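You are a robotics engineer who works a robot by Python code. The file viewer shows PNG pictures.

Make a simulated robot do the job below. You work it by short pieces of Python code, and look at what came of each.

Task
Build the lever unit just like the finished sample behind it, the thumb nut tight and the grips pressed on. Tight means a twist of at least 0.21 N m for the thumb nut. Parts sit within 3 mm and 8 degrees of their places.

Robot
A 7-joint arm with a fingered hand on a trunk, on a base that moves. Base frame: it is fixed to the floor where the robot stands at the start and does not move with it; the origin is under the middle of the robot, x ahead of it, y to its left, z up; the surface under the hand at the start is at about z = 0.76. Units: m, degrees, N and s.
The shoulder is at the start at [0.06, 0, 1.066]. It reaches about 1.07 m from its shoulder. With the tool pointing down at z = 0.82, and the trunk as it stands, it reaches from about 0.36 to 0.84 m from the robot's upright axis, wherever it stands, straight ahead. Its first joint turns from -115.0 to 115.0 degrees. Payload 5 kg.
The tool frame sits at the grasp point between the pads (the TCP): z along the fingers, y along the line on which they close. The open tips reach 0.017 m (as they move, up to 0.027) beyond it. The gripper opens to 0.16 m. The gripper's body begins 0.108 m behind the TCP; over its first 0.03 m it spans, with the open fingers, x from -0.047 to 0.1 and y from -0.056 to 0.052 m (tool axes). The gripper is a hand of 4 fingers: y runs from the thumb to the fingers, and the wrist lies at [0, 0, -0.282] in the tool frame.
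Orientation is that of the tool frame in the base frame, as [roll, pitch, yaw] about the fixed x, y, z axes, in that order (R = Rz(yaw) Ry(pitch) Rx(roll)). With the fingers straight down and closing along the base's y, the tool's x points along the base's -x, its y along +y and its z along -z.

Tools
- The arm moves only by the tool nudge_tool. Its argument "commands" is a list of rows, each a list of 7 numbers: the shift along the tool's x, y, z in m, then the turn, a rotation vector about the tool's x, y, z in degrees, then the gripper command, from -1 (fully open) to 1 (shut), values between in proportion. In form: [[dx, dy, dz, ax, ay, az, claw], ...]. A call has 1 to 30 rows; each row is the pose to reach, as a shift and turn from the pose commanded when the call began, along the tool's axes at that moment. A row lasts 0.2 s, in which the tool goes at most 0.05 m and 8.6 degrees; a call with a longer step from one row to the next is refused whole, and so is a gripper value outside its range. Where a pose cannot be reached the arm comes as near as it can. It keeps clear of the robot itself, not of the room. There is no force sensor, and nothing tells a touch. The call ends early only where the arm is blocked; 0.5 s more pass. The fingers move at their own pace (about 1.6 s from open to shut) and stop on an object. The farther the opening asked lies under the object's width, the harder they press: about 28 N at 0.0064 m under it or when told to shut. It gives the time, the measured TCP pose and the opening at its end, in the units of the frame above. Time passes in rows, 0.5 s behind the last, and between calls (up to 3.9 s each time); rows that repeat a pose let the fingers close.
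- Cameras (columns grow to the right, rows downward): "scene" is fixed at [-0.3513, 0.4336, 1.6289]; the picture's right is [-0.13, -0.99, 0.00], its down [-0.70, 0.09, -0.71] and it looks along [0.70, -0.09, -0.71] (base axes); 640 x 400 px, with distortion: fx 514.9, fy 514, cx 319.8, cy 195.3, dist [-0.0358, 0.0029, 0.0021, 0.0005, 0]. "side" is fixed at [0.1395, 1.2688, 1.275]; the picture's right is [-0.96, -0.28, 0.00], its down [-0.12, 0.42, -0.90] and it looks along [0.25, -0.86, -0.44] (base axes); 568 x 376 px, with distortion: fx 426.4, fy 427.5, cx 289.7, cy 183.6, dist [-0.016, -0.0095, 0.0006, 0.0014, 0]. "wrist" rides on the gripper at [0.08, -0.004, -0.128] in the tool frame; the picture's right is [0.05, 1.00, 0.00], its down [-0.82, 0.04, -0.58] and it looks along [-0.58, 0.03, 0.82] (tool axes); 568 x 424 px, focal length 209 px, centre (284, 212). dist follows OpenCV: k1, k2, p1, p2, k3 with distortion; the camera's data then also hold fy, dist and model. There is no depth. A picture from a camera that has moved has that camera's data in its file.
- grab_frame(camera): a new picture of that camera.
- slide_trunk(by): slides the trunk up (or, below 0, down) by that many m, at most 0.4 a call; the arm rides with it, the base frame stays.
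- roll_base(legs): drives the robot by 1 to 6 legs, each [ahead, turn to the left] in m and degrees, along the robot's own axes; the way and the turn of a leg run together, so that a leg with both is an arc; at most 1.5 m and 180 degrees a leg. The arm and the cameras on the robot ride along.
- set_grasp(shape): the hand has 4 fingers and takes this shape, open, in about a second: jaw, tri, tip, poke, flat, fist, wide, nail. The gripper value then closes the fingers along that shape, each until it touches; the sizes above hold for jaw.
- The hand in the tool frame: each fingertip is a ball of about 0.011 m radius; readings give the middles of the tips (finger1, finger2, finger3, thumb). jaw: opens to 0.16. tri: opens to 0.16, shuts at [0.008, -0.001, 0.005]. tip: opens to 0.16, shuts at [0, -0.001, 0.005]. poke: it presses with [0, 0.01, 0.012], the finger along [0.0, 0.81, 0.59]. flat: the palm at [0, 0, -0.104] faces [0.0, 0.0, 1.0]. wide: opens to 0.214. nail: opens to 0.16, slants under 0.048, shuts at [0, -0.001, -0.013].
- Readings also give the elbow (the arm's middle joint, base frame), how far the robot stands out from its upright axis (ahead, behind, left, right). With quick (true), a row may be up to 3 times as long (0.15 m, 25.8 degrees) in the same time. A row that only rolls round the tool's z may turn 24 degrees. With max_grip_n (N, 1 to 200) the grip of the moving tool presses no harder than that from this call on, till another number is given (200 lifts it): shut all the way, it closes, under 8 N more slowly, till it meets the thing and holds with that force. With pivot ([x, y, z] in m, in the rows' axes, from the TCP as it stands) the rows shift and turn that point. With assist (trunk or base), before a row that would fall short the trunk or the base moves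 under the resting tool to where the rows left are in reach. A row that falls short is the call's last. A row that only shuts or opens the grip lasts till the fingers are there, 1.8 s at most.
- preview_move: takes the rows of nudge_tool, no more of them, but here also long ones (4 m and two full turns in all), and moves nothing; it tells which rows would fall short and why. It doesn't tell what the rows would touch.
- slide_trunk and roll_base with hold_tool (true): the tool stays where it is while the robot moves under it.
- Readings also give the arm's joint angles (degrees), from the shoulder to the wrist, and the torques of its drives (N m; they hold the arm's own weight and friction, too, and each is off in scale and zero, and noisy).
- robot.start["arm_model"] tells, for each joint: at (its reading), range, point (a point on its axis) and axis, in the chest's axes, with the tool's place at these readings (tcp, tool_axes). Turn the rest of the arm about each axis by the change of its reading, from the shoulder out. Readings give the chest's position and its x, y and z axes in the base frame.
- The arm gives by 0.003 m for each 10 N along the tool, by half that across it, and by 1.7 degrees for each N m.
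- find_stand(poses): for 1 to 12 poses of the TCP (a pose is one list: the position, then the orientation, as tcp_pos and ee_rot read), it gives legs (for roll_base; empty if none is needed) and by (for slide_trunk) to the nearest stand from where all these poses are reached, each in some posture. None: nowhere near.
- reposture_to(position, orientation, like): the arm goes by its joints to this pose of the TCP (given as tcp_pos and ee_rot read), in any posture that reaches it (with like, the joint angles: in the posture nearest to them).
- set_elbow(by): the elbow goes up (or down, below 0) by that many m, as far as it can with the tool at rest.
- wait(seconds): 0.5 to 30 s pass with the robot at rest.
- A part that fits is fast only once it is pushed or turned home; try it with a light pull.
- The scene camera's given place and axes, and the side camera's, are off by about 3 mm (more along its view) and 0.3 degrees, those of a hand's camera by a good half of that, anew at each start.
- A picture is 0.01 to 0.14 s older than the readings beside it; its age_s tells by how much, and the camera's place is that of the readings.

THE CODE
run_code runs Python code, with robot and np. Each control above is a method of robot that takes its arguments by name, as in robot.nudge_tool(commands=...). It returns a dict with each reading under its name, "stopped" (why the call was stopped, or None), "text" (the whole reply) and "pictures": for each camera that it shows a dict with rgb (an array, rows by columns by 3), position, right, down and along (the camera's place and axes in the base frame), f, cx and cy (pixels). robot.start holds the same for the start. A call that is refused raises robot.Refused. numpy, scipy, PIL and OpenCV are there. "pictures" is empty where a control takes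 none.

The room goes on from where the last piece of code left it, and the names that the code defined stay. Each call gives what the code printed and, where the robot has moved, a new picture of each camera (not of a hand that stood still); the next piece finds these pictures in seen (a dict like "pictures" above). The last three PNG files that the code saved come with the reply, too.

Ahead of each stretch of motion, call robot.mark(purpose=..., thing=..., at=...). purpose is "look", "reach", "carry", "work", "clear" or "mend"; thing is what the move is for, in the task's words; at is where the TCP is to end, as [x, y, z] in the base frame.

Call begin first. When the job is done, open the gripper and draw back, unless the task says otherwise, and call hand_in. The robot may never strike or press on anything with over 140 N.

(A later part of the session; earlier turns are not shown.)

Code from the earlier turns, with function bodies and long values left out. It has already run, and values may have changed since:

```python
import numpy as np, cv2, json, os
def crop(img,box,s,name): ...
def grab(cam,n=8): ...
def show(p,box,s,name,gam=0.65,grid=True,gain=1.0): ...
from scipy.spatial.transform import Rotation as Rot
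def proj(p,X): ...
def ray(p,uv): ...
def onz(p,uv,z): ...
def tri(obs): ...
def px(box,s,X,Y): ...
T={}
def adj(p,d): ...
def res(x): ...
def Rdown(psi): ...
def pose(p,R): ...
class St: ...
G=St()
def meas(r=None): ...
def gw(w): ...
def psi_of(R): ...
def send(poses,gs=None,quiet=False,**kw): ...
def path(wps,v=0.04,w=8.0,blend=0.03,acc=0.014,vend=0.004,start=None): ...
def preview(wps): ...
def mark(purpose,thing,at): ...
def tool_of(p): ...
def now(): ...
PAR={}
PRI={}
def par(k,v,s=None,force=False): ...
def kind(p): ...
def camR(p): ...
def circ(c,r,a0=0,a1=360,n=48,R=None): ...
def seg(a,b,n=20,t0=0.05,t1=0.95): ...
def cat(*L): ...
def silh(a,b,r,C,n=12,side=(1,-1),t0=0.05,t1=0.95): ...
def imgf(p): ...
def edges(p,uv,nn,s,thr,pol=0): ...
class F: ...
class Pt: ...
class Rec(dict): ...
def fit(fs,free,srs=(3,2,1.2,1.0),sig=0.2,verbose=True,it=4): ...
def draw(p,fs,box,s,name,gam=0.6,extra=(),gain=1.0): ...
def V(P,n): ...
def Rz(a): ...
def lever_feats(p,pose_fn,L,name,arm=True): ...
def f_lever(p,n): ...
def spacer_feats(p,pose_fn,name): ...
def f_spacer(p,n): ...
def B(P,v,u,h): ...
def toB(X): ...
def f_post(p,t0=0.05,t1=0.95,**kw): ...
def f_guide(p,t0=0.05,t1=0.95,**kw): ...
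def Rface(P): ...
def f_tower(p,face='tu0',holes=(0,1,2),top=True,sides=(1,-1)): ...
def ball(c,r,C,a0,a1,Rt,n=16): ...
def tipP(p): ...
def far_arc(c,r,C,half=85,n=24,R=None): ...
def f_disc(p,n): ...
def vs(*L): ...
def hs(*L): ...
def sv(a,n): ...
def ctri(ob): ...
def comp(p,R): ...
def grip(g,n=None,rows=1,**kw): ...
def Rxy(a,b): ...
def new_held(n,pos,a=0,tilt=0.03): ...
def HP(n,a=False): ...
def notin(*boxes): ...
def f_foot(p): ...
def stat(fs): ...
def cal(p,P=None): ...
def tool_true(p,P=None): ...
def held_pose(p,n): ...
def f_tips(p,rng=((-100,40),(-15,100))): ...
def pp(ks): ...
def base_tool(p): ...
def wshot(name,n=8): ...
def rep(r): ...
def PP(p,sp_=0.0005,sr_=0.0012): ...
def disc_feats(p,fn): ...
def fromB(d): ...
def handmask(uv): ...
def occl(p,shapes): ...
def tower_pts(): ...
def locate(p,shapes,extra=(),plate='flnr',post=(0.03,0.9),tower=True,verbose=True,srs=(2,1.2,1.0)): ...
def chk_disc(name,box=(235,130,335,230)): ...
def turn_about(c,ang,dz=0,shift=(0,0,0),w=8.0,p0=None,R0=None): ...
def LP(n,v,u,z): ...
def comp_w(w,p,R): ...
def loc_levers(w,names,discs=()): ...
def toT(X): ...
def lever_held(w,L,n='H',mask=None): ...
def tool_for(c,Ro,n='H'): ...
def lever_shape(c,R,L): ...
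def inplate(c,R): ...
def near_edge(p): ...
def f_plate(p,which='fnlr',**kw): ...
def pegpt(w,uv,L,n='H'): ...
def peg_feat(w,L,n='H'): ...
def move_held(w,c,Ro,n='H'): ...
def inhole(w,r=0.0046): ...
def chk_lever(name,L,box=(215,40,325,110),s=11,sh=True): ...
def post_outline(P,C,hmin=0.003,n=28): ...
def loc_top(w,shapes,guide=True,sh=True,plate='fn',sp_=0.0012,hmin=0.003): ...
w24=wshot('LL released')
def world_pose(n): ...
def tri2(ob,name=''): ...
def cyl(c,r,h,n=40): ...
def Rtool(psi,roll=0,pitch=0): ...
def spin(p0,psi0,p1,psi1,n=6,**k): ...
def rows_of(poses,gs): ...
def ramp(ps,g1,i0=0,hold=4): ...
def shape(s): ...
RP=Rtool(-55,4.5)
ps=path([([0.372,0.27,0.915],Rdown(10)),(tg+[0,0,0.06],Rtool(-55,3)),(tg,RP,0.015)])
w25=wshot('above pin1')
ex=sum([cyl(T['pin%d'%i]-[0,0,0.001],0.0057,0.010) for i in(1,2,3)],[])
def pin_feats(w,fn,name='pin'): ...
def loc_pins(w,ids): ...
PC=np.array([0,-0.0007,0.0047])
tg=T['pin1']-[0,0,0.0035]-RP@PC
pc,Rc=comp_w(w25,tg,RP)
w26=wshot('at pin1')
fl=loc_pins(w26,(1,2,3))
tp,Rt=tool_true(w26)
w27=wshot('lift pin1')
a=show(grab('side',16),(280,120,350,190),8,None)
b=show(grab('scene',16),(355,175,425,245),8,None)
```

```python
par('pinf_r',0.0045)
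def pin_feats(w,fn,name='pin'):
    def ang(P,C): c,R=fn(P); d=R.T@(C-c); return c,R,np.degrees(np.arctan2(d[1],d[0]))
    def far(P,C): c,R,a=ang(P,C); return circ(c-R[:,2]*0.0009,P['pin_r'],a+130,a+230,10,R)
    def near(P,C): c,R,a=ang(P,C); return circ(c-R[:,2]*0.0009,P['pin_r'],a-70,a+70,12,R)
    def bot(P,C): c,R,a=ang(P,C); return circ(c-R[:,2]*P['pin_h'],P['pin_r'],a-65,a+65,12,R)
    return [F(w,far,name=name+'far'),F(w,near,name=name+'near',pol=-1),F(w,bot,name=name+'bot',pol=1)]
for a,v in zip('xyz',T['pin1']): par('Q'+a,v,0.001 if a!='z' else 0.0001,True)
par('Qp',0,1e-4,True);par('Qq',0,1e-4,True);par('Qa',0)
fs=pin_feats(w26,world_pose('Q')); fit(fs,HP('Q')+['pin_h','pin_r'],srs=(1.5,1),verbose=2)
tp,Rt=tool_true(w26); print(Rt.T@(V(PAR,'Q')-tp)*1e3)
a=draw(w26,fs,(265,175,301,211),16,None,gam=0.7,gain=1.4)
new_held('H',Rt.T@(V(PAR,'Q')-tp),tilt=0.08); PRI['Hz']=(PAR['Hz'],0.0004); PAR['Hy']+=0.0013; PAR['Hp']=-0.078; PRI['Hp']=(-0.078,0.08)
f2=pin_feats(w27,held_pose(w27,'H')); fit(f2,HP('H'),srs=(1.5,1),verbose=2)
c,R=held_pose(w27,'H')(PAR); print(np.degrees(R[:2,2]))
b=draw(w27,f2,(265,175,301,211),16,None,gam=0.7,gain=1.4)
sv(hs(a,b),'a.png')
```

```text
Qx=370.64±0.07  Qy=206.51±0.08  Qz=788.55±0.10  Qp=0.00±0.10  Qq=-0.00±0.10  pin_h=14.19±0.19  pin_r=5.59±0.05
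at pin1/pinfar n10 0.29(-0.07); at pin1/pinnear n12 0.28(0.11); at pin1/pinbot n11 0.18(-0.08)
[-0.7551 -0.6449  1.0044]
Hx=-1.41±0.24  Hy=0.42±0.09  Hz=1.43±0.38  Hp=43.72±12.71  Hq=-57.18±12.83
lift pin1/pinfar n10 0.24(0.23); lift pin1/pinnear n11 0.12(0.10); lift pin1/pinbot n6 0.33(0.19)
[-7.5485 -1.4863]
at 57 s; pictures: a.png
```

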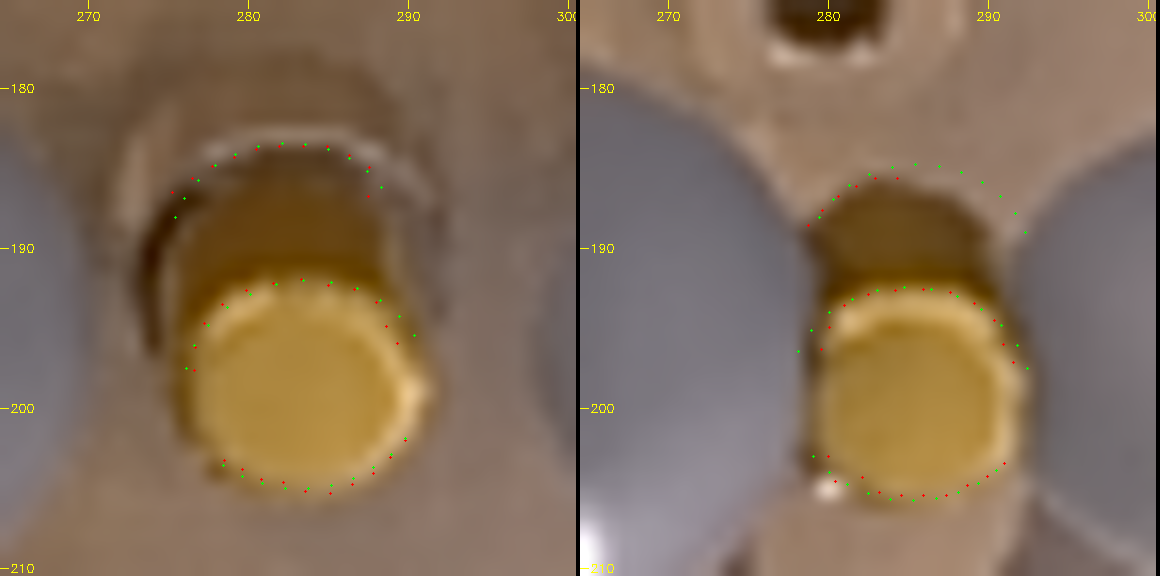

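```python
PAR['pin_h']=0.0105; PAR['pin_r']=0.0055
new_held('H',[-0.0012,0.0005,0.0012],tilt=0.08); PRI['Hz']=(0.0012,0.0003); PAR['Hp']=-0.078; PRI['Hp']=(-0.078,0.08)
f2=pin_feats(w27,held_pose(w27,'H')); fit(f2,HP('H'),srs=(1.5,1),verbose=2)
c,R=held_pose(w27,'H')(PAR); print(np.degrees(R[:2,2]))
draw(w27,f2,(265,175,301,211),16,'b.png',gam=0.7,gain=1.4)
cM,RM=world_pose('M1')(PAR); lug=cM-RM[:,0]*0.036; print(toB(lug))
RI=Rtool(np.degrees(PAR['Ba'])-35,4.5)
pt=lug+[0,0,0.0105+0.007+0.006]-RI@V(PAR,'H')
print(toB(pt))
e=np.array([0.0,0.0,0.0005])
send(path([(G.p+[0,0.005,0.065],G.R),(pt+[0,-0.005,0.085],RI),(pt-e+[0,0,0.03],RI,0.02),(pt-e,RI,0.01)],v=0.03,blend=0.025))
w28=wshot('pin1 over lug')
def lev_loc_feats(w,n,L,shapes):
    fs=lever_feats(w,world_pose(n),L,'m'); fs=[fs[0]]+fs[2:]
    m=occl(w,list(shapes)+[np.vstack(cyl(B(PAR,0,0,0.095),0.005,0.095))])
    for f in fs: f.mask=m
    return fs
fs=lev_loc_feats(w28,'M1',0.132,[])
draw(w28,fs,(220,130,400,260),6,'a.png')
```

```text
Hx=-1.06±0.17  Hy=0.49±0.10  Hz=0.91±0.28  Hp=-68.34±15.45  Hq=-0.45±10.09
lift pin1/pinfar n10 0.32(-0.32); lift pin1/pinnear n10 0.17(-0.05); lift pin1/pinbot n11 0.16(-0.08)
[-0.4494 -0.4647]
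[-0.0357  0.0011  0.0093]
[-0.0369  0.0012  0.0337]
t 60.4 stopped None tcp [0.3318 0.3267 0.8039] err mm [-1.2  -0.94  0.48] rot err [ 0.08 -0.02  0.08] psi -26.43 w 0.0084
  tips [[0.0302, 0.101, 0.0024], [-0.0002, 0.0131, 0.006], [-0.03, 0.1003, 0.0013], [0.0003, -0.0165, 0.0042]]
  q [-28.5, 23.5, 23.2, 129.6, -26.5, 29.3, -4.4] tau [-0.09, -18.06, 1.73, -3.55, 0.05, -0.2, -0.07] chest z 1.0662
at 60 s; pictures: scene, wrist, side, b.png, a.png
```

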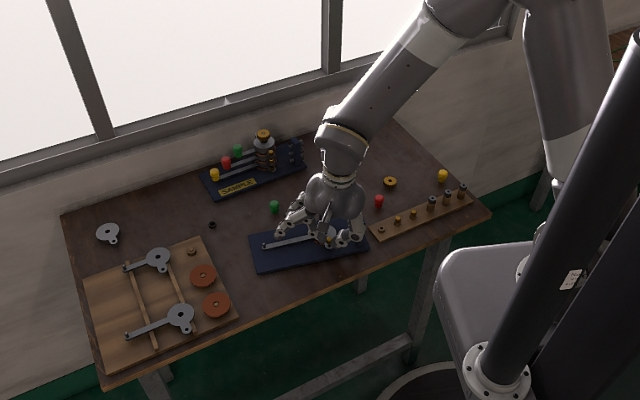

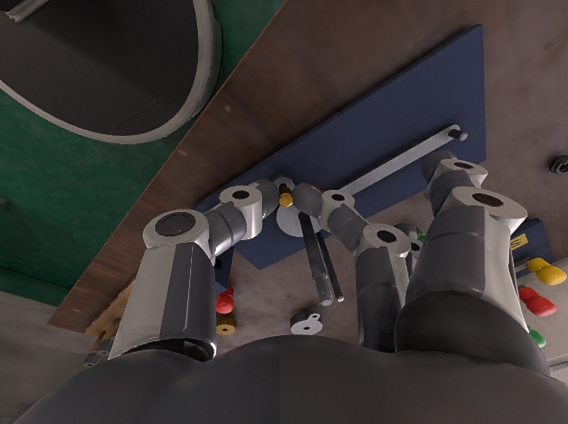

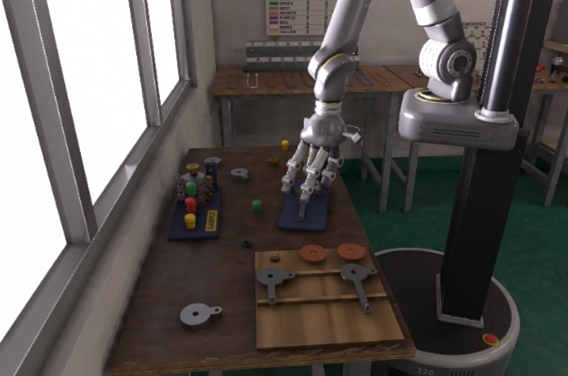

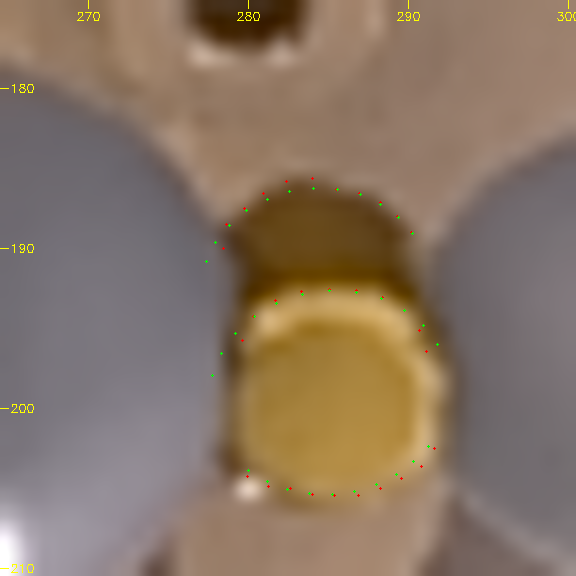

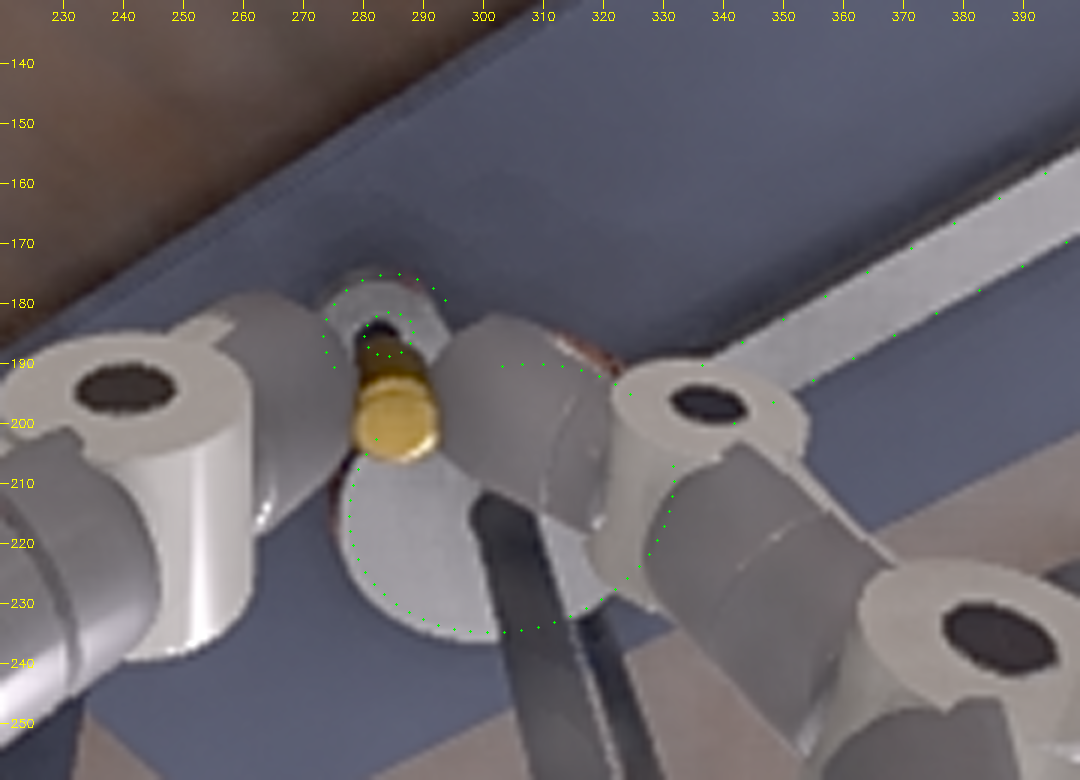

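```python
def tipmask(uv):
    polys=[np.array([[0,424],[0,340],[100,340],[140,215],[205,190],[240,178],[268,175],[279,187],[281,205],[262,225],[225,260],[215,340]],np.float32),
           np.array([[289,192],[298,180],[312,181],[350,187],[375,218],[410,222],[420,150],[470,150],[568,200],[568,424],[355,424],[355,260],[316,228],[292,207]],np.float32),
           np.array([[277,186],[291,186],[294,208],[277,208]],np.float32),np.array([[0,424],[215,340],[355,330],[568,424]],np.float32)]
    return np.array([all(cv2.pointPolygonTest(P_,(float(u),float(v)),True)<-0.5 for P_ in polys) for u,v in uv])
def hullmask(w,shapes,margin=2.0):
    q=cal(w); hulls=[cv2.convexHull(proj(q,X).astype(np.float32)) for X in shapes]
    return lambda uv:np.array([all(cv2.pointPolygonTest(h,(float(u),float(v)),True)<-margin for h in hulls) for u,v in uv])
def AND(*ms): return lambda uv:np.all([m(uv) for m in ms],0)
def chk_pin(w,n,L,hpost=0.2,shift=None):
    rods=[np.vstack(cyl(B(PAR,0,0,0.095),0.005,0.095)),np.vstack(cyl(B(PAR,0.035,0,0.077),0.003,0.077))]
    ks=PP(w,0.0012,0.0008); PRI[w['name']+'_dz']=(0,0.0005)
    if shift is not None:
        for a,v in zip('xyz',shift): PAR[w['name']+'_d'+a]=v
    fs=lever_feats(w,world_pose(n),L,'m'); fs=[fs[0]]+fs[2:]; m=AND(tipmask,hullmask(w,rods))
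    for f in fs: f.mask=m; f.pol=-1 if f.name!='mlugh' else 1
    fs[-1].pol=0
    g=f_post(w,hpost,0.95)
    for f in g: f.mask=tipmask; f.w=0.5
    h=f_plate(w,'nl')
    for f in h: f.mask=tipmask; f.w=0.3
    fit(fs+g+h,ks,srs=(3,2,1.2,1),verbose=0); stat(fs+g+h)
    f2=pin_feats(w,held_pose(w,'H'))[:2]; fit(f2,['Hx','Hy'],srs=(1.2,1),verbose=1)
    c,R=held_pose(w,'H')(PAR); cM,RM=world_pose(n)(PAR); lug=cM-RM[:,0]*0.036; tip=c-R[:,2]*0.016
    print('off',(tool_true(w)[0]-w['_tool'][0])*1e3,'true-cmd',(tool_true(w)[0]-w['cp'])*1e3,'tip-hole (base)',(tip-lug)*1e3)
    draw(w,fs+g+h+f2,(255,160,345,245),12,'a.png',extra=[circ(tip,0.0027,R=R,n=24)[0]]); return tip-lug
d=chk_pin(w28,'M1',0.132)
```

```text
pin1 over lug/mhub n16 0.18(-0.16); pin1 over lug/mlugh n5 0.22(0.22); pin1 over lug/mlug n7 0.17(0.17); pin1 over lug/marm_ n21 0.18(0.18); pin1 over lug/post n22 1.19(1.19); pin1 over lug/pln n19 1.05(-1.05); pin1 over lug/pll n20 0.69(0.69)
Hx=-1.07±0.05  Hy=0.43±0.09
off [ 0.5628  1.7316 -1.3367] true-cmd [-0.6339  0.7884 -0.8574] tip-hole (base) [-0.5683  0.9226  6.139 ]
at 60 s; pictures: a.png
```

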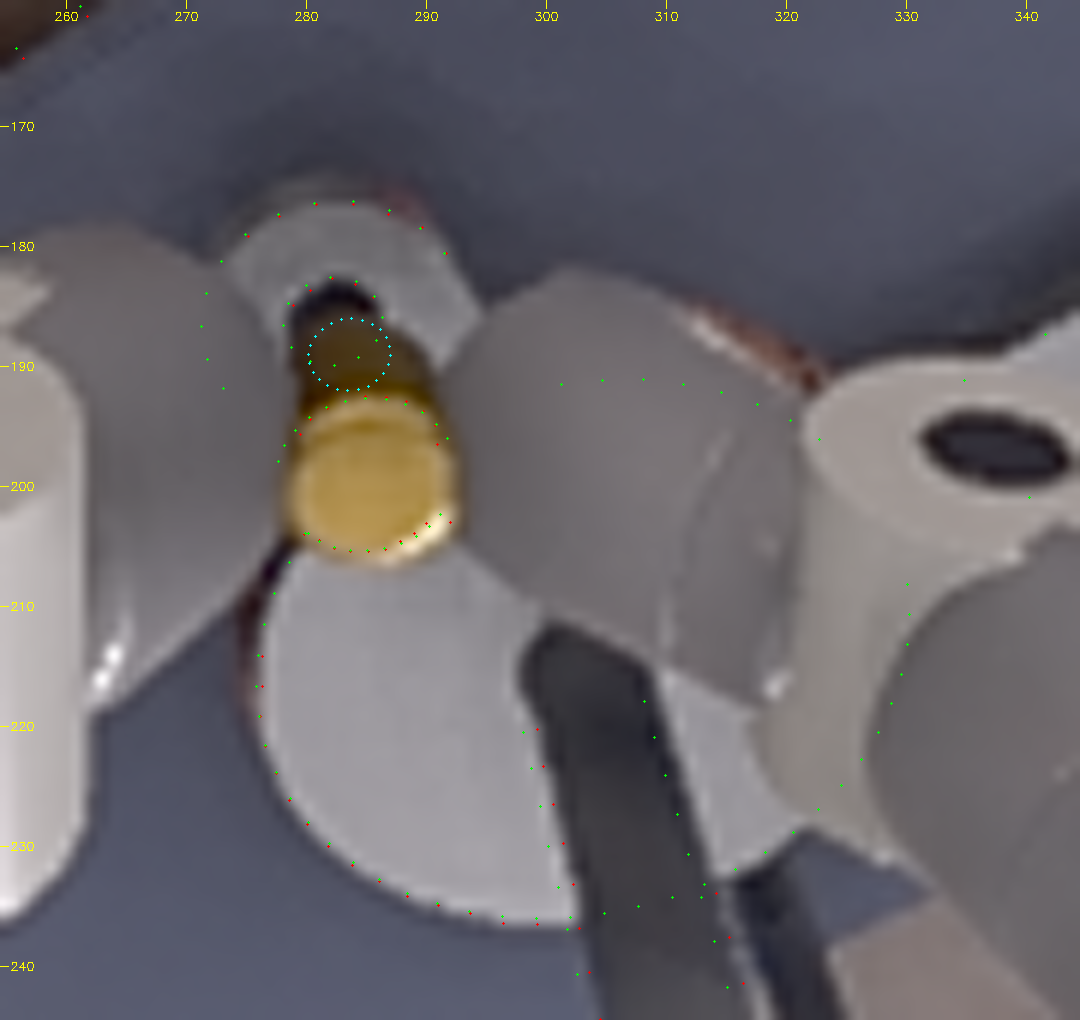

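```python
def f_ptop(w): return [F(w,lambda P,C:circ(B(P,0,0,P['post_h']),P['ptop_r'],n=16),name='ptop')]
def f_gtop(w): return [F(w,lambda P,C:circ(B(P,P['guide_v'],0,P['guide_h']),P['gtop_r'],n=14),name='gtop')]
par('ptop_r',0.0028,0.0002,True);par('gtop_r',0.0018,0.0003,True)
l24=[Pt(w24,lambda P:B(P,0,0,P['post_h']),(327.5,102.0),w=1),Pt(w24,lambda P:B(P,0.035,0,P['guide_h']),(190.0,80.5),w=1)]
fs24=lever_feats(w24,world_pose('M1'),0.132,'m'); fs24=[fs24[0]]+fs24[2:]; fs24[0].mask=lambda uv:~((uv[:,0]>305)&(uv[:,1]>95))
g24=f_plate(w24,'fnl'); m=AND(hullmask(w24,[np.vstack(cyl(B(PAR,0.035,0,0.077),0.004,0.077))]),lambda uv:(uv[:,1]<140)|((uv[:,1]>250)&(uv[:,0]>232)&(uv[:,0]<315)))
for f in g24: f.mask=m; f.w=0.5
w=w28; rods=[np.vstack(cyl(B(PAR,0,0,0.095),0.005,0.095)),np.vstack(cyl(B(PAR,0.035,0,0.077),0.003,0.077))]
fs=lever_feats(w,world_pose('M1'),0.132,'m'); fs=[fs[0]]+fs[2:]; m=AND(tipmask,hullmask(w,rods))
for f in fs: f.mask=m; f.pol=-1 if f.name!='mlugh' else 1
fs[-1].pol=0
g=f_post(w,0.25,0.95)+f_plate(w,'nl')
for f in g: f.mask=tipmask; f.w=0.5
ks=PP(w24,0.001,0.0008)+PP(w28,0.001,0.0008)
for a,v in zip('xyz',B(PAR,0,0,0.0087)): par('M1'+a,v,0.0005 if a!='z' else 0.0002,True)
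par('M1p',-0.026,0.003,True);par('M1q',-0.004,0.003,True)
allf=l24+fs24+g24+fs+g
fit(allf,ks+HP('M1',1),srs=(3,2,1.2,1),verbose=2); print(inplate(*world_pose('M1')(PAR)))
c,R=held_pose(w,'H')(PAR); cM,RM=world_pose('M1')(PAR); lug=cM-RM[:,0]*0.036; tip=c-R[:,2]*0.016; d=tip-lug
print('tip-hole',d*1e3,'tool',G.R.T@d*1e3)
draw(w,allf,(255,160,345,245),12,'a.png',extra=[circ(tip,0.0027,R=R,n=24)[0]]); draw(w24,allf,(170,10,420,280),4,'b.png')
```

```text
LL released_dx=-0.50±0.06  LL released_dy=-0.48±0.05  LL released_dz=-0.47±0.08  LL released_rx=1.27±0.50  LL released_ry=1.30±0.56  LL released_rz=0.95±0.68  pin1 over lug_dx=-0.30±0.07  pin1 over lug_dy=0.89±0.06  pin1 over lug_dz=-0.83±0.13  pin1 over lug_rx=0.59±0.65  pin1 over lug_ry=0.37±0.76  pin1 over lug_rz=-0.04±0.57  M1x=369.50±0.05  M1y=332.10±0.05  M1z=779.52±0.10  M1p=-33.85±1.29  M1q=-5.85±2.06  M1a=148.52±0.72
LL released/ n2 0.31(-0.31); LL released/ n2 0.23(0.19); LL released/mhub n38 0.12(-0.05); LL released/mlugh n12 0.08(0.03); LL released/mlug n12 0.19(-0.15); LL released/marm_ n28 0.11(-0.02); LL released/plf n10 0.47(0.47); LL released/pln n13 0.43(-0.43); LL released/pll n18 0.19(-0.19); pin1 over lug/mhub n15 0.11(-0.10); pin1 over lug/mlugh n5 0.09(0.08); pin1 over lug/mlug n7 0.13(-0.13); pin1 over lug/marm_ n22 0.13(0.09); pin1 over lug/post n26 0.14(0.04); pin1 over lug/pln n34 0.10(-0.09); pin1 over lug/pll n20 0.14(0.02)
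v,u,h [-0.16  0.22  9.25] tilt [-0.04  1.97] yaw 0.01
tip-hole [-1.1619  0.9775  6.7195] tool [ 1.476   0.8824 -6.6709]
at 60 s; pictures: a.png, b.png
```

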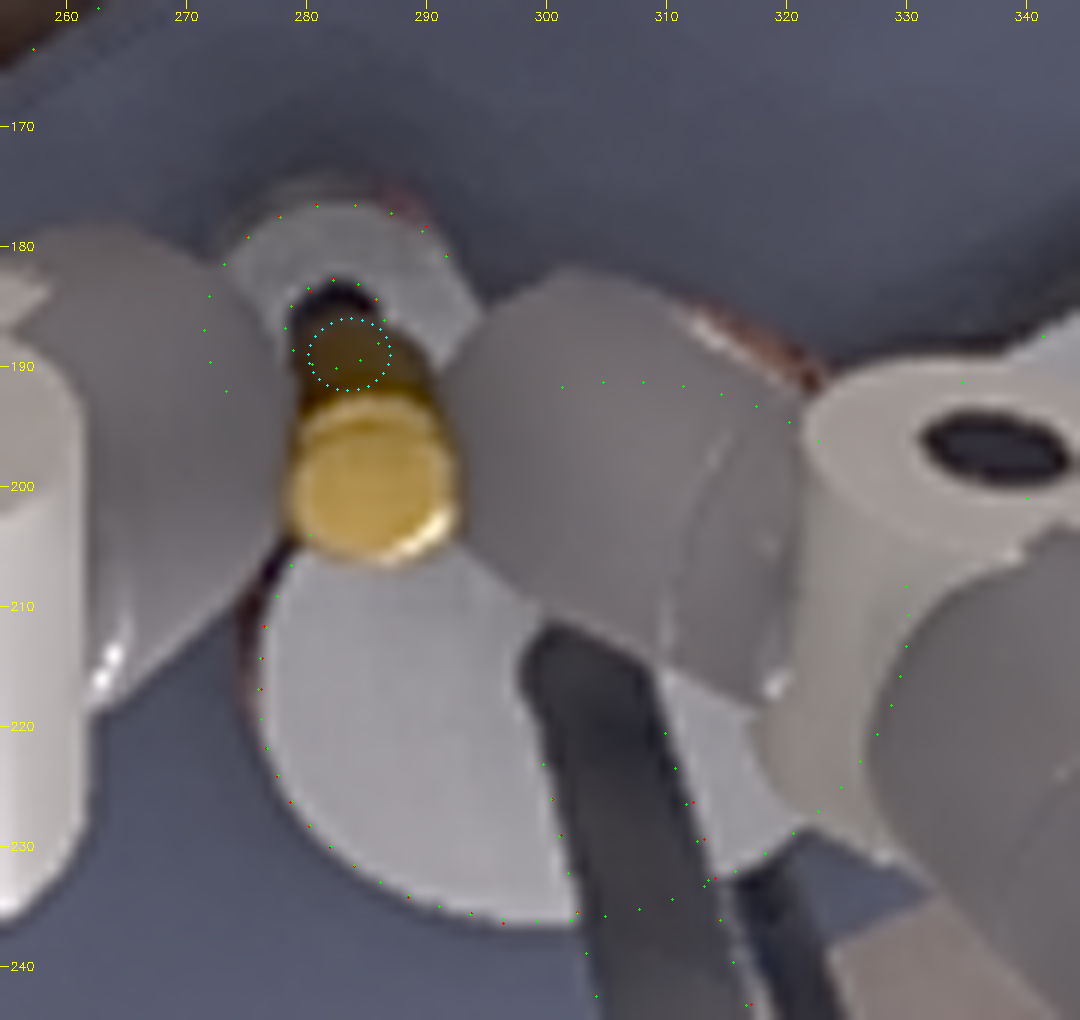

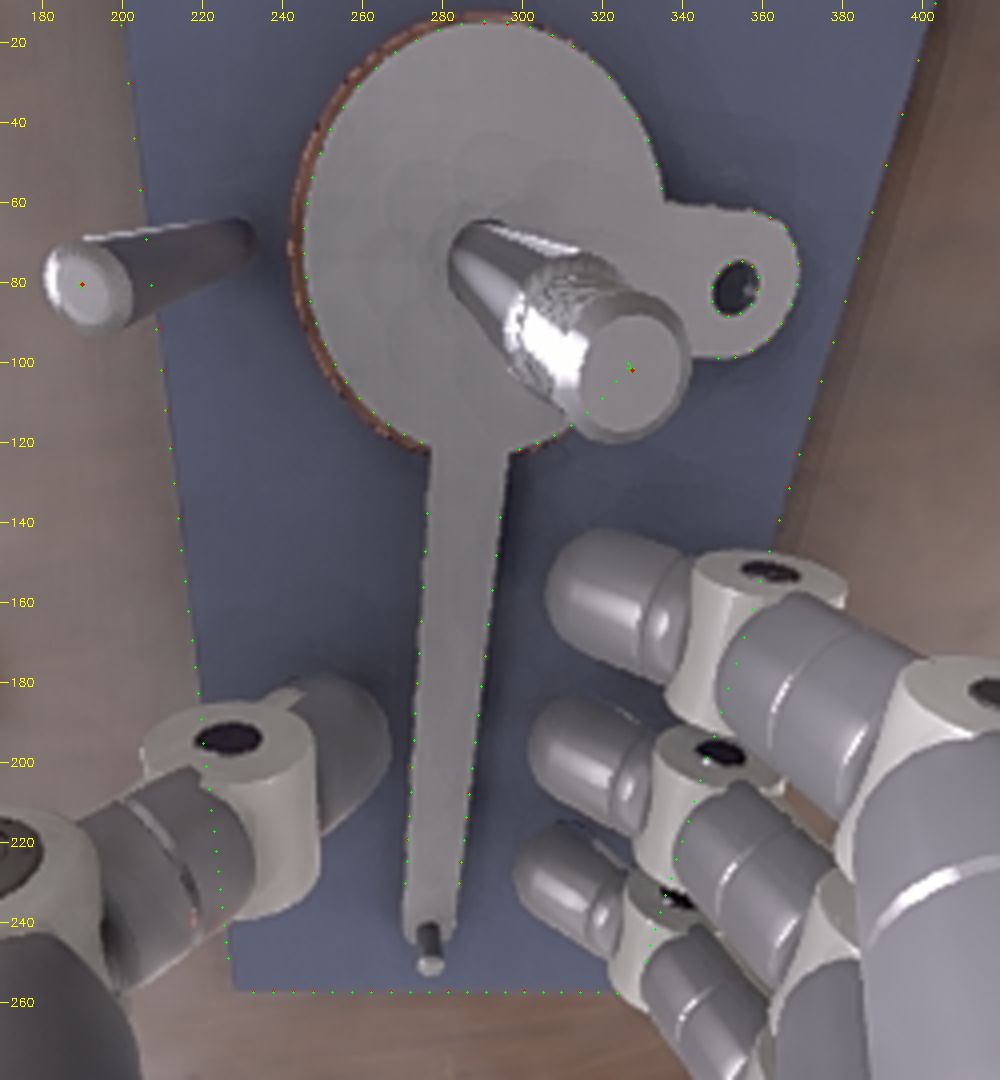

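```python
dd=np.array([-d[0],-d[1],0])
send(path([(G.p+dd+[0,0,-0.001],G.R),(G.p+dd+[0,0,-0.004],G.R)],v=0.003,blend=0.0005))
w29=wshot('pin1 tip'); d=chk_pin(w29,'M1',0.132,hpost=0.25)
```

```text
t 61.0 stopped None tcp [0.3345 0.3255 0.8003] err mm [ 0.36 -1.22  0.91] rot err [-0.01 -0.21  0.  ] psi -26.48 w 0.0084
  tips [[0.0302, 0.101, 0.0024], [-0.0002, 0.0131, 0.006], [-0.03, 0.1003, 0.0013], [0.0003, -0.0165, 0.0042]]
  q [-28.6, 24.0, 22.8, 129.5, -26.8, 28.7, -4.1] tau [0.48, -17.78, 2.19, -3.39, 0.17, -0.21, -0.13] chest z 1.0662
pin1 tip/mhub n16 0.12(-0.11); pin1 tip/mlugh n5 0.07(-0.07); pin1 tip/mlug n7 0.23(-0.23); pin1 tip/marm_ n21 0.14(0.05); pin1 tip/post n26 0.22(0.22); pin1 tip/pln n34 0.10(-0.10); pin1 tip/pll n20 0.19(-0.19)
Hx=-1.09±0.05  Hy=0.42±0.09
off [-0.7489  1.4526 -0.6164] true-cmd [-0.3913  0.234   0.2932] tip-hole (base) [1.1787 0.2633 3.3693]
at 61 s; pictures: scene, wrist, side, a.png
```

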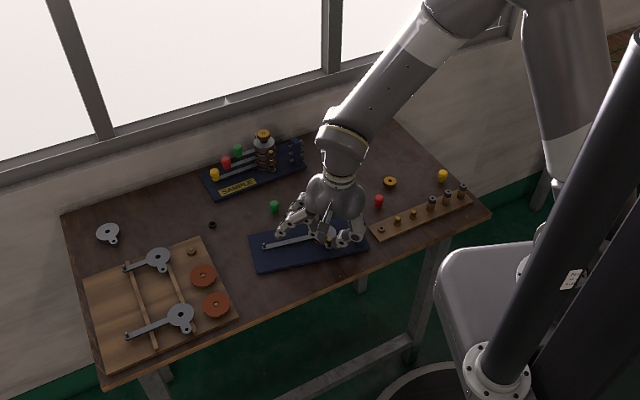

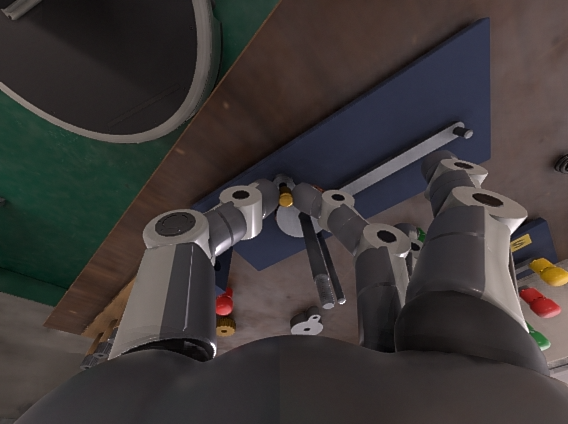

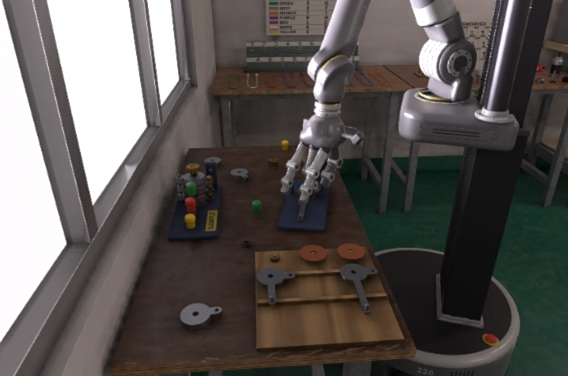

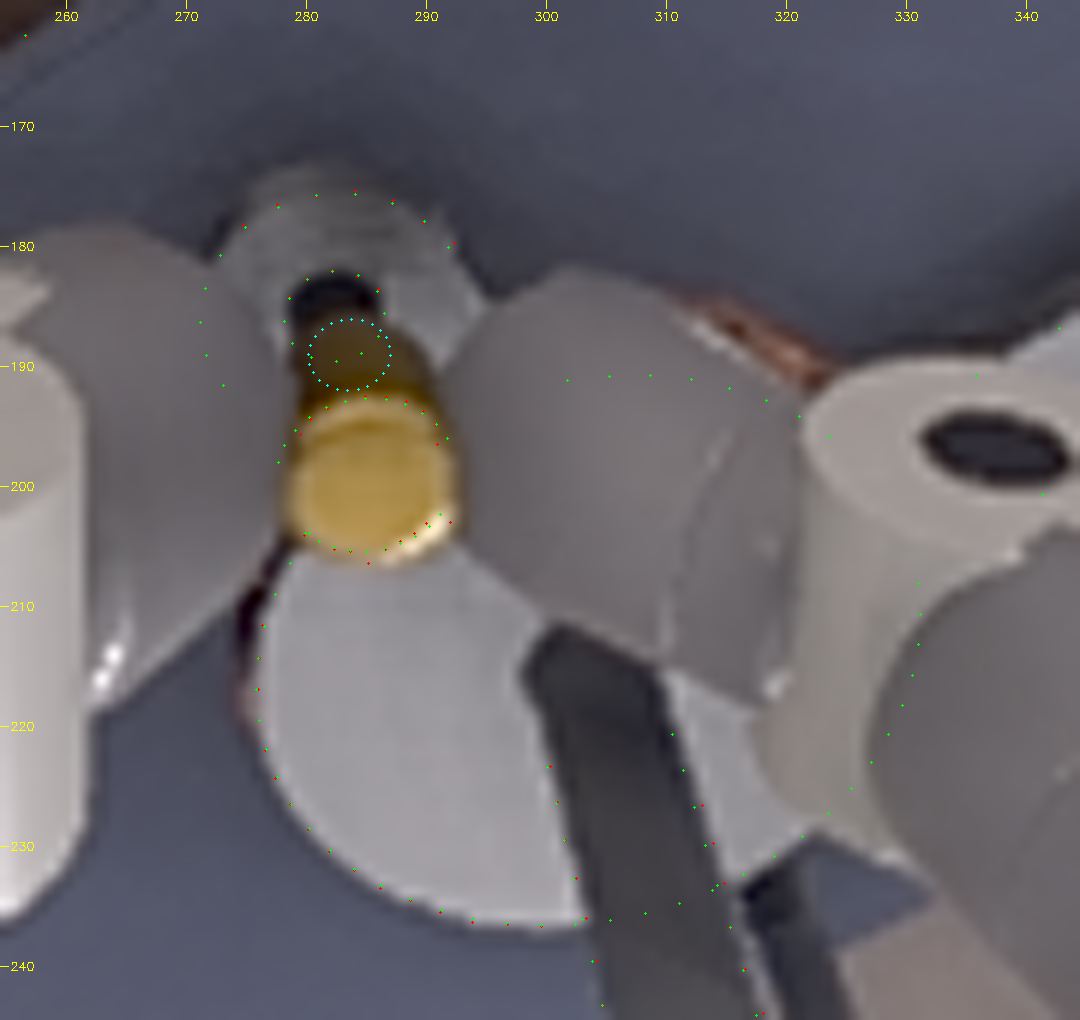

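```python
dd=np.array([-d[0],-d[1],0])*0.9
send(path([(G.p+dd+[0,0,-0.0005],G.R),(G.p+dd+[0,0,-0.0055],G.R)],v=0.002,blend=0.0005))
w30=wshot('pin1 in'); d=chk_pin(w30,'M1',0.132,hpost=0.25)
```

```text
t 62.0 stopped None tcp [0.3329 0.3277 0.7957] err mm [-0.13  1.26  1.76] rot err [ 0.18 -0.29  0.02] psi -26.47 w 0.0094
  tips [[0.0302, 0.101, 0.0024], [-0.0007, 0.0136, 0.0046], [-0.03, 0.1003, 0.0013], [0.0003, -0.0165, 0.0042]]
  q [-29.4, 24.6, 22.1, 129.7, -27.2, 27.7, -3.1] tau [0.68, -15.5, 1.29, -1.66, 0.04, 0.2, -0.05] chest z 1.0663
pin1 in/mhub n18 0.40(0.07); pin1 in/mlugh n0 0.00(0.00); pin1 in/mlug n4 0.50(-0.33); pin1 in/marm_ n20 0.35(-0.35); pin1 in/post n28 0.26(-0.01); pin1 in/pln n32 0.63(0.63); pin1 in/pll n20 0.30(-0.30)
Hx=-1.50±0.06  Hy=-0.32±0.08
off [-0.9172 -0.5426 -0.4957] true-cmd [-1.0499  0.7177  1.2675] tip-hole (base) [-0.467  -0.332  -1.2132]
at 62 s; pictures: scene, wrist, side, a.png
```

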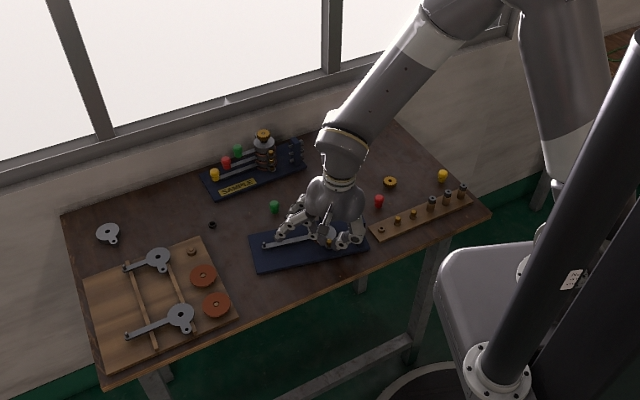

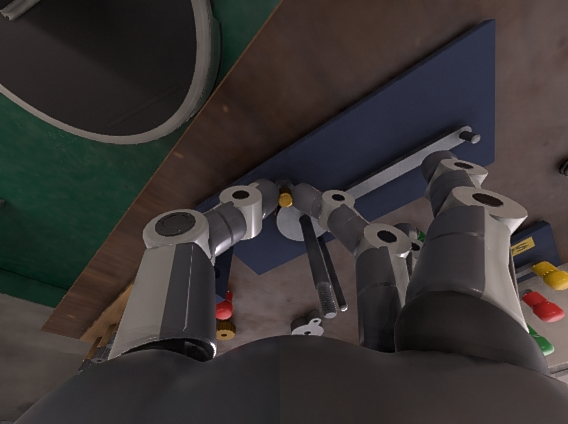

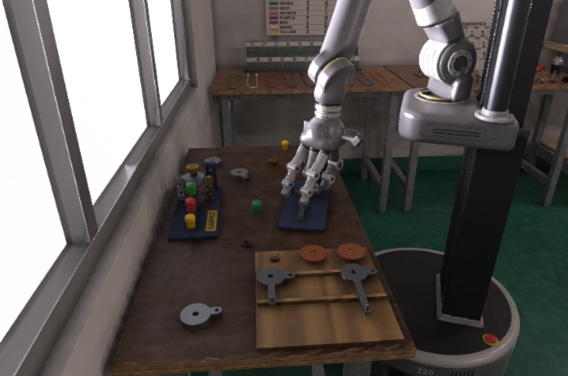

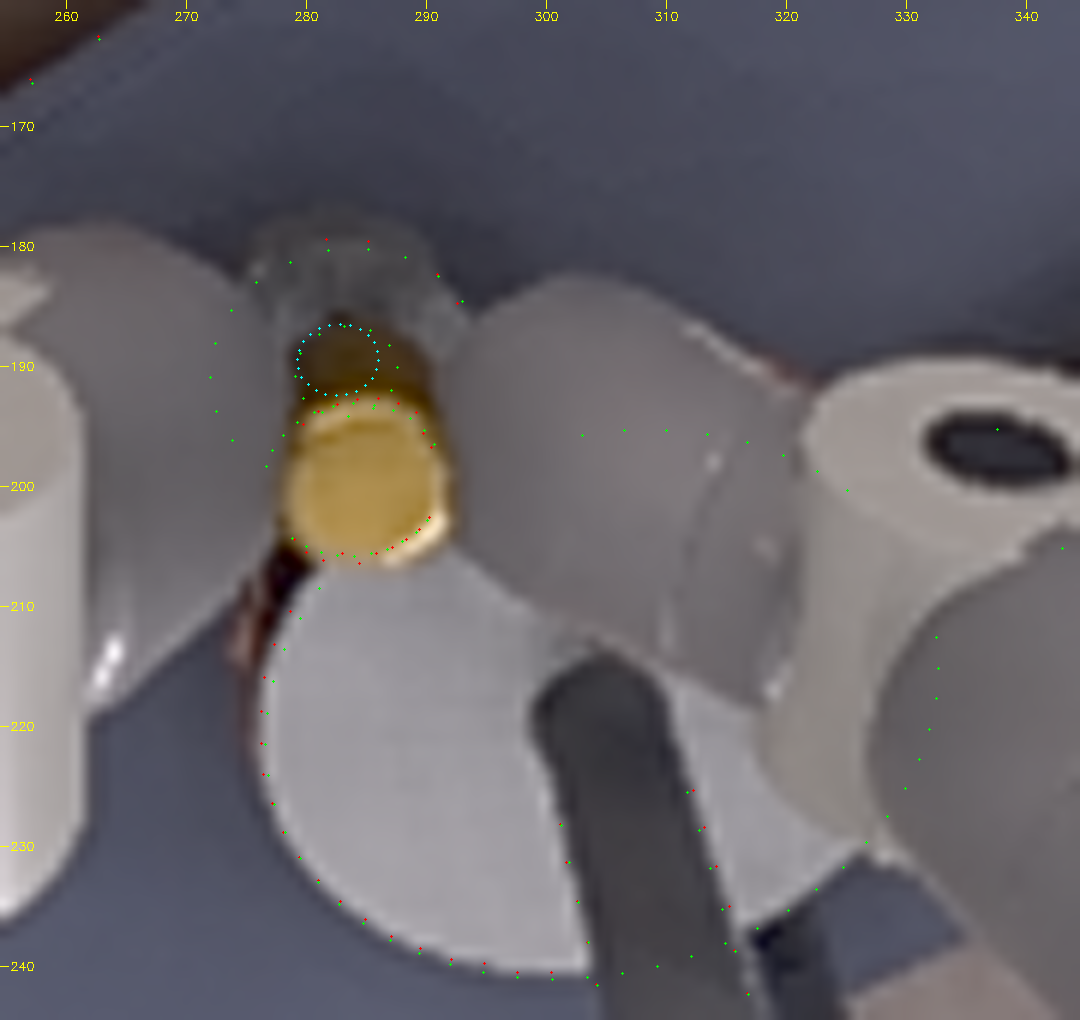

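```python
def refit_lever(w,n,L,hpost=0.25,name='b.png'):
    rods=[np.vstack(cyl(B(PAR,0,0,0.095),0.005,0.095)),np.vstack(cyl(B(PAR,0.035,0,0.077),0.003,0.077))]
    for k in 'xyz': par(n+'t'+k,PAR[n+k],0.0006,True)
    for k in 'pq': par(n+'t'+k,PAR[n+k],0.04,True)
    par(n+'ta',PAR[n+'a'],0.03,True)
    fs=lever_feats(w,world_pose(n+'t'),L,'m'); fs=[fs[0]]+fs[3:]; m=AND(tipmask,hullmask(w,rods))
    for f in fs: f.mask=m
    fs[0].pol=-1
    g=f_post(w,hpost,0.95)+f_plate(w,'nlf')+f_ptop(w)
    for f in g: f.mask=tipmask; f.w=0.6
    ks=PP(w,0.001,0.0008)
    fit(g,ks,srs=(2.5,1.5,1),verbose=0)
    fit(fs+g,ks+HP(n+'t',1),srs=(2.5,1.5,1),verbose=0); stat(fs+g)
    print(inplate(*world_pose(n+'t')(PAR)),'true-cmd',(tool_true(w)[0]-w['cp'])*1e3); draw(w,fs+g,(250,100,510,330),4,name)
refit_lever(w29,'M1',0.132); refit_lever(w30,'M1',0.132)
a=show(w29,(265,170,301,211),14,None,gam=0.7,gain=1.6); b=show(w30,(265,170,301,211),14,None,gam=0.7,gain=1.6); sv(hs(a,b),'a.png')
a=show(grab('side',16),(285,165,345,225),9,None,gain=1.3); b=show(grab('scene',16),(295,205,355,265),9,None,gain=1.3); sv(hs(a,b),'c.png')
```

```text
pin1 tip/mhub n16 0.08(-0.05); pin1 tip/mlug n7 0.08(-0.00); pin1 tip/marm_ n21 0.05(0.03); pin1 tip/post n26 0.23(-0.09); pin1 tip/pln n34 0.07(-0.05); pin1 tip/pll n20 0.14(0.05); pin1 tip/plf n18 0.58(0.58); pin1 tip/ptop n16 0.31(-0.31)
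v,u,h [-0.13 -0.23  9.72] tilt [-1.22  2.  ] yaw 0.06 true-cmd [-0.6544 -0.0192  1.0819]
pin1 in/mhub n18 0.07(-0.03); pin1 in/mlug n4 0.07(0.06); pin1 in/marm_ n19 0.06(0.00); pin1 in/post n27 0.29(-0.24); pin1 in/pln n32 0.11(-0.07); pin1 in/pll n20 0.15(0.12); pin1 in/plf n17 0.68(0.68); pin1 in/ptop n16 0.25(-0.25)
v,u,h [-0.38 -0.17  9.43] tilt [-1.31  0.55] yaw 0.17 true-cmd [-0.8086  0.6461  1.7663]
at 62 s; pictures: b.png, a.png, c.png
```

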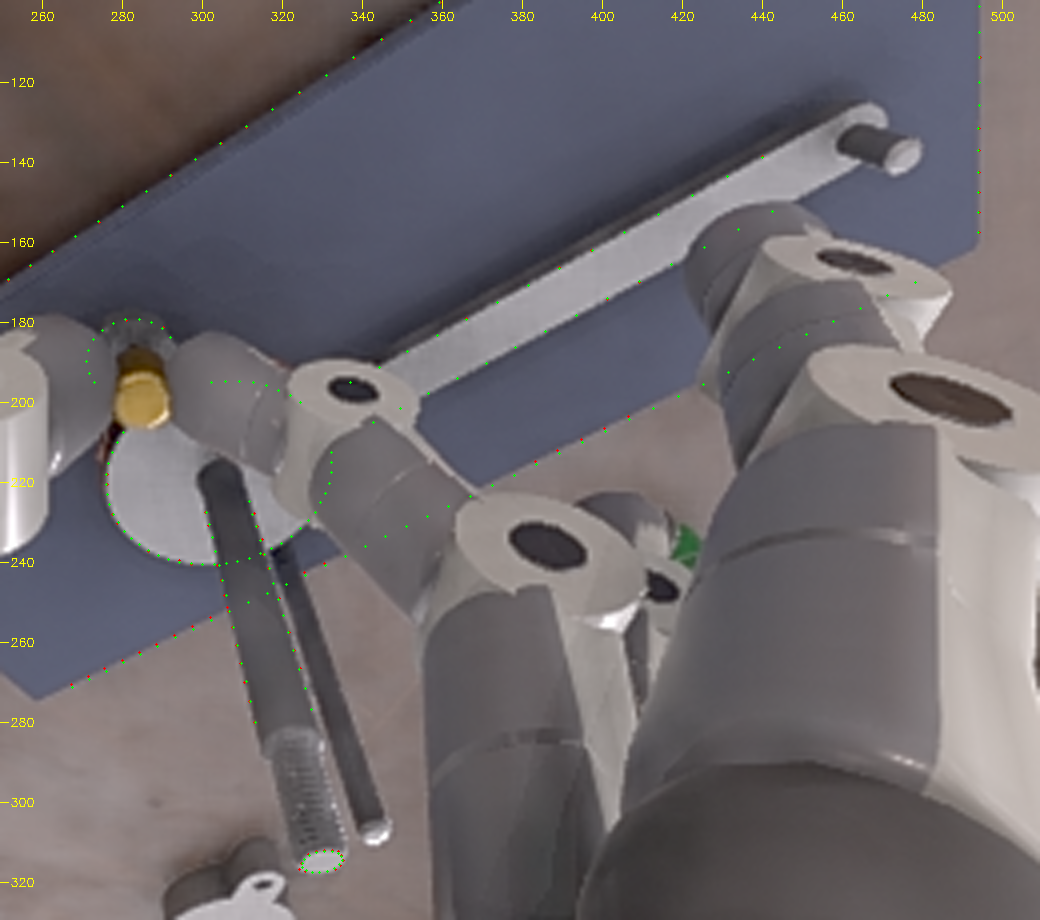

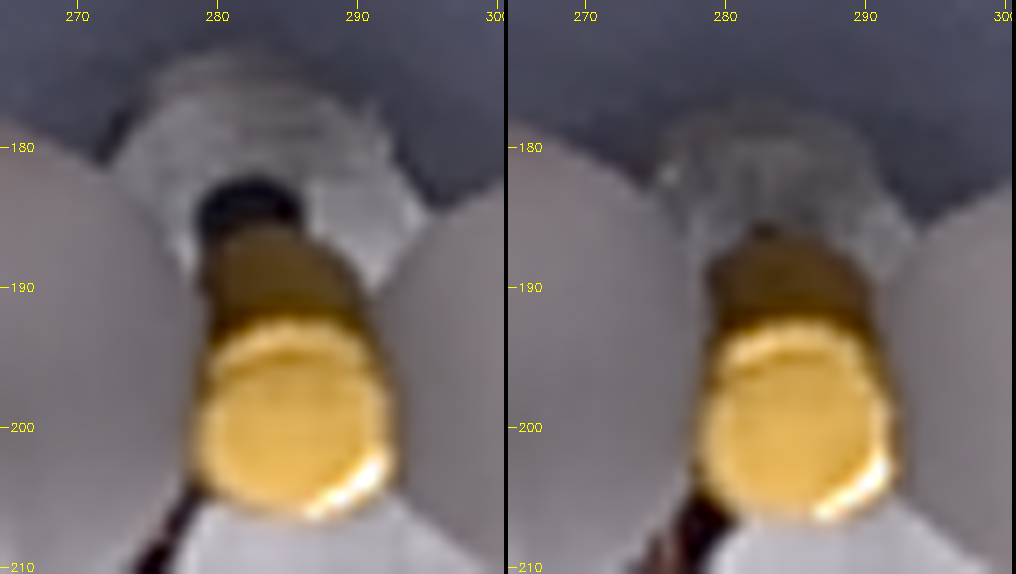

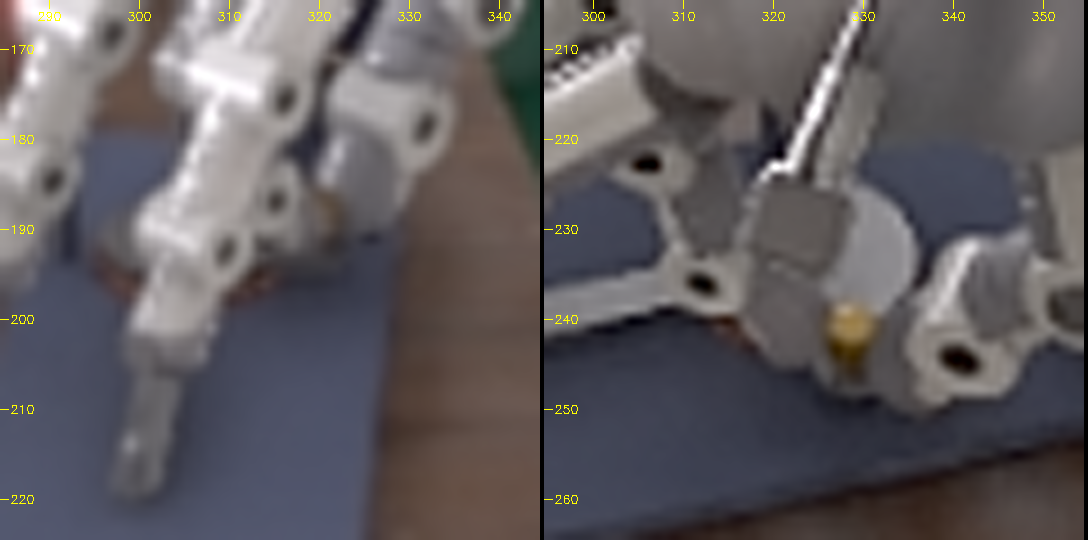

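```python
mark('clear','first brass pin',G.p+[0,0,0.10])
p1=G.p+[0,0,0.0013]
send([(p1,G.R),(p1,G.R),(p1,G.R),(p1,G.R),(p1,G.R)],[1.0,gw(0.010),gw(0.013),gw(0.016),gw(0.019)])
w31=wshot('pin1 released')
refit_lever(w31,'M1',0.132)
show(w31,(255,160,315,220),14,'a.png',gam=0.7,gain=1.5)
```

```text
t 63.7 stopped None tcp [0.3335 0.3257 0.7953] err mm [ 0.41 -0.79  0.06] rot err [ 0.11 -0.16 -0.08] psi -26.58 w 0.0181
  tips [[0.0302, 0.101, 0.0024], [-0.0004, 0.0193, 0.006], [-0.03, 0.1003, 0.0013], [-0.0006, -0.0206, 0.0045]]
  q [-29.2, 24.5, 22.2, 129.8, -27.1, 27.9, -3.3] tau [0.36, -17.51, 2.18, -3.46, 0.12, -0.08, -0.13] chest z 1.0662
pin1 released/mhub n18 0.06(-0.03); pin1 released/mlug n7 0.04(-0.01); pin1 released/marm_ n20 0.06(-0.03); pin1 released/post n27 0.30(-0.11); pin1 released/pln n32 0.08(-0.07); pin1 released/pll n20 0.18(0.07); pin1 released/plf n18 0.69(0.69); pin1 released/ptop n16 0.26(-0.26)
v,u,h [ 0.02 -0.16  9.77] tilt [-2.29  2.  ] yaw 0.47 true-cmd [-0.9504 -0.3351  0.6001]
at 64 s; pictures: scene, wrist, side, b.png, a.png
```

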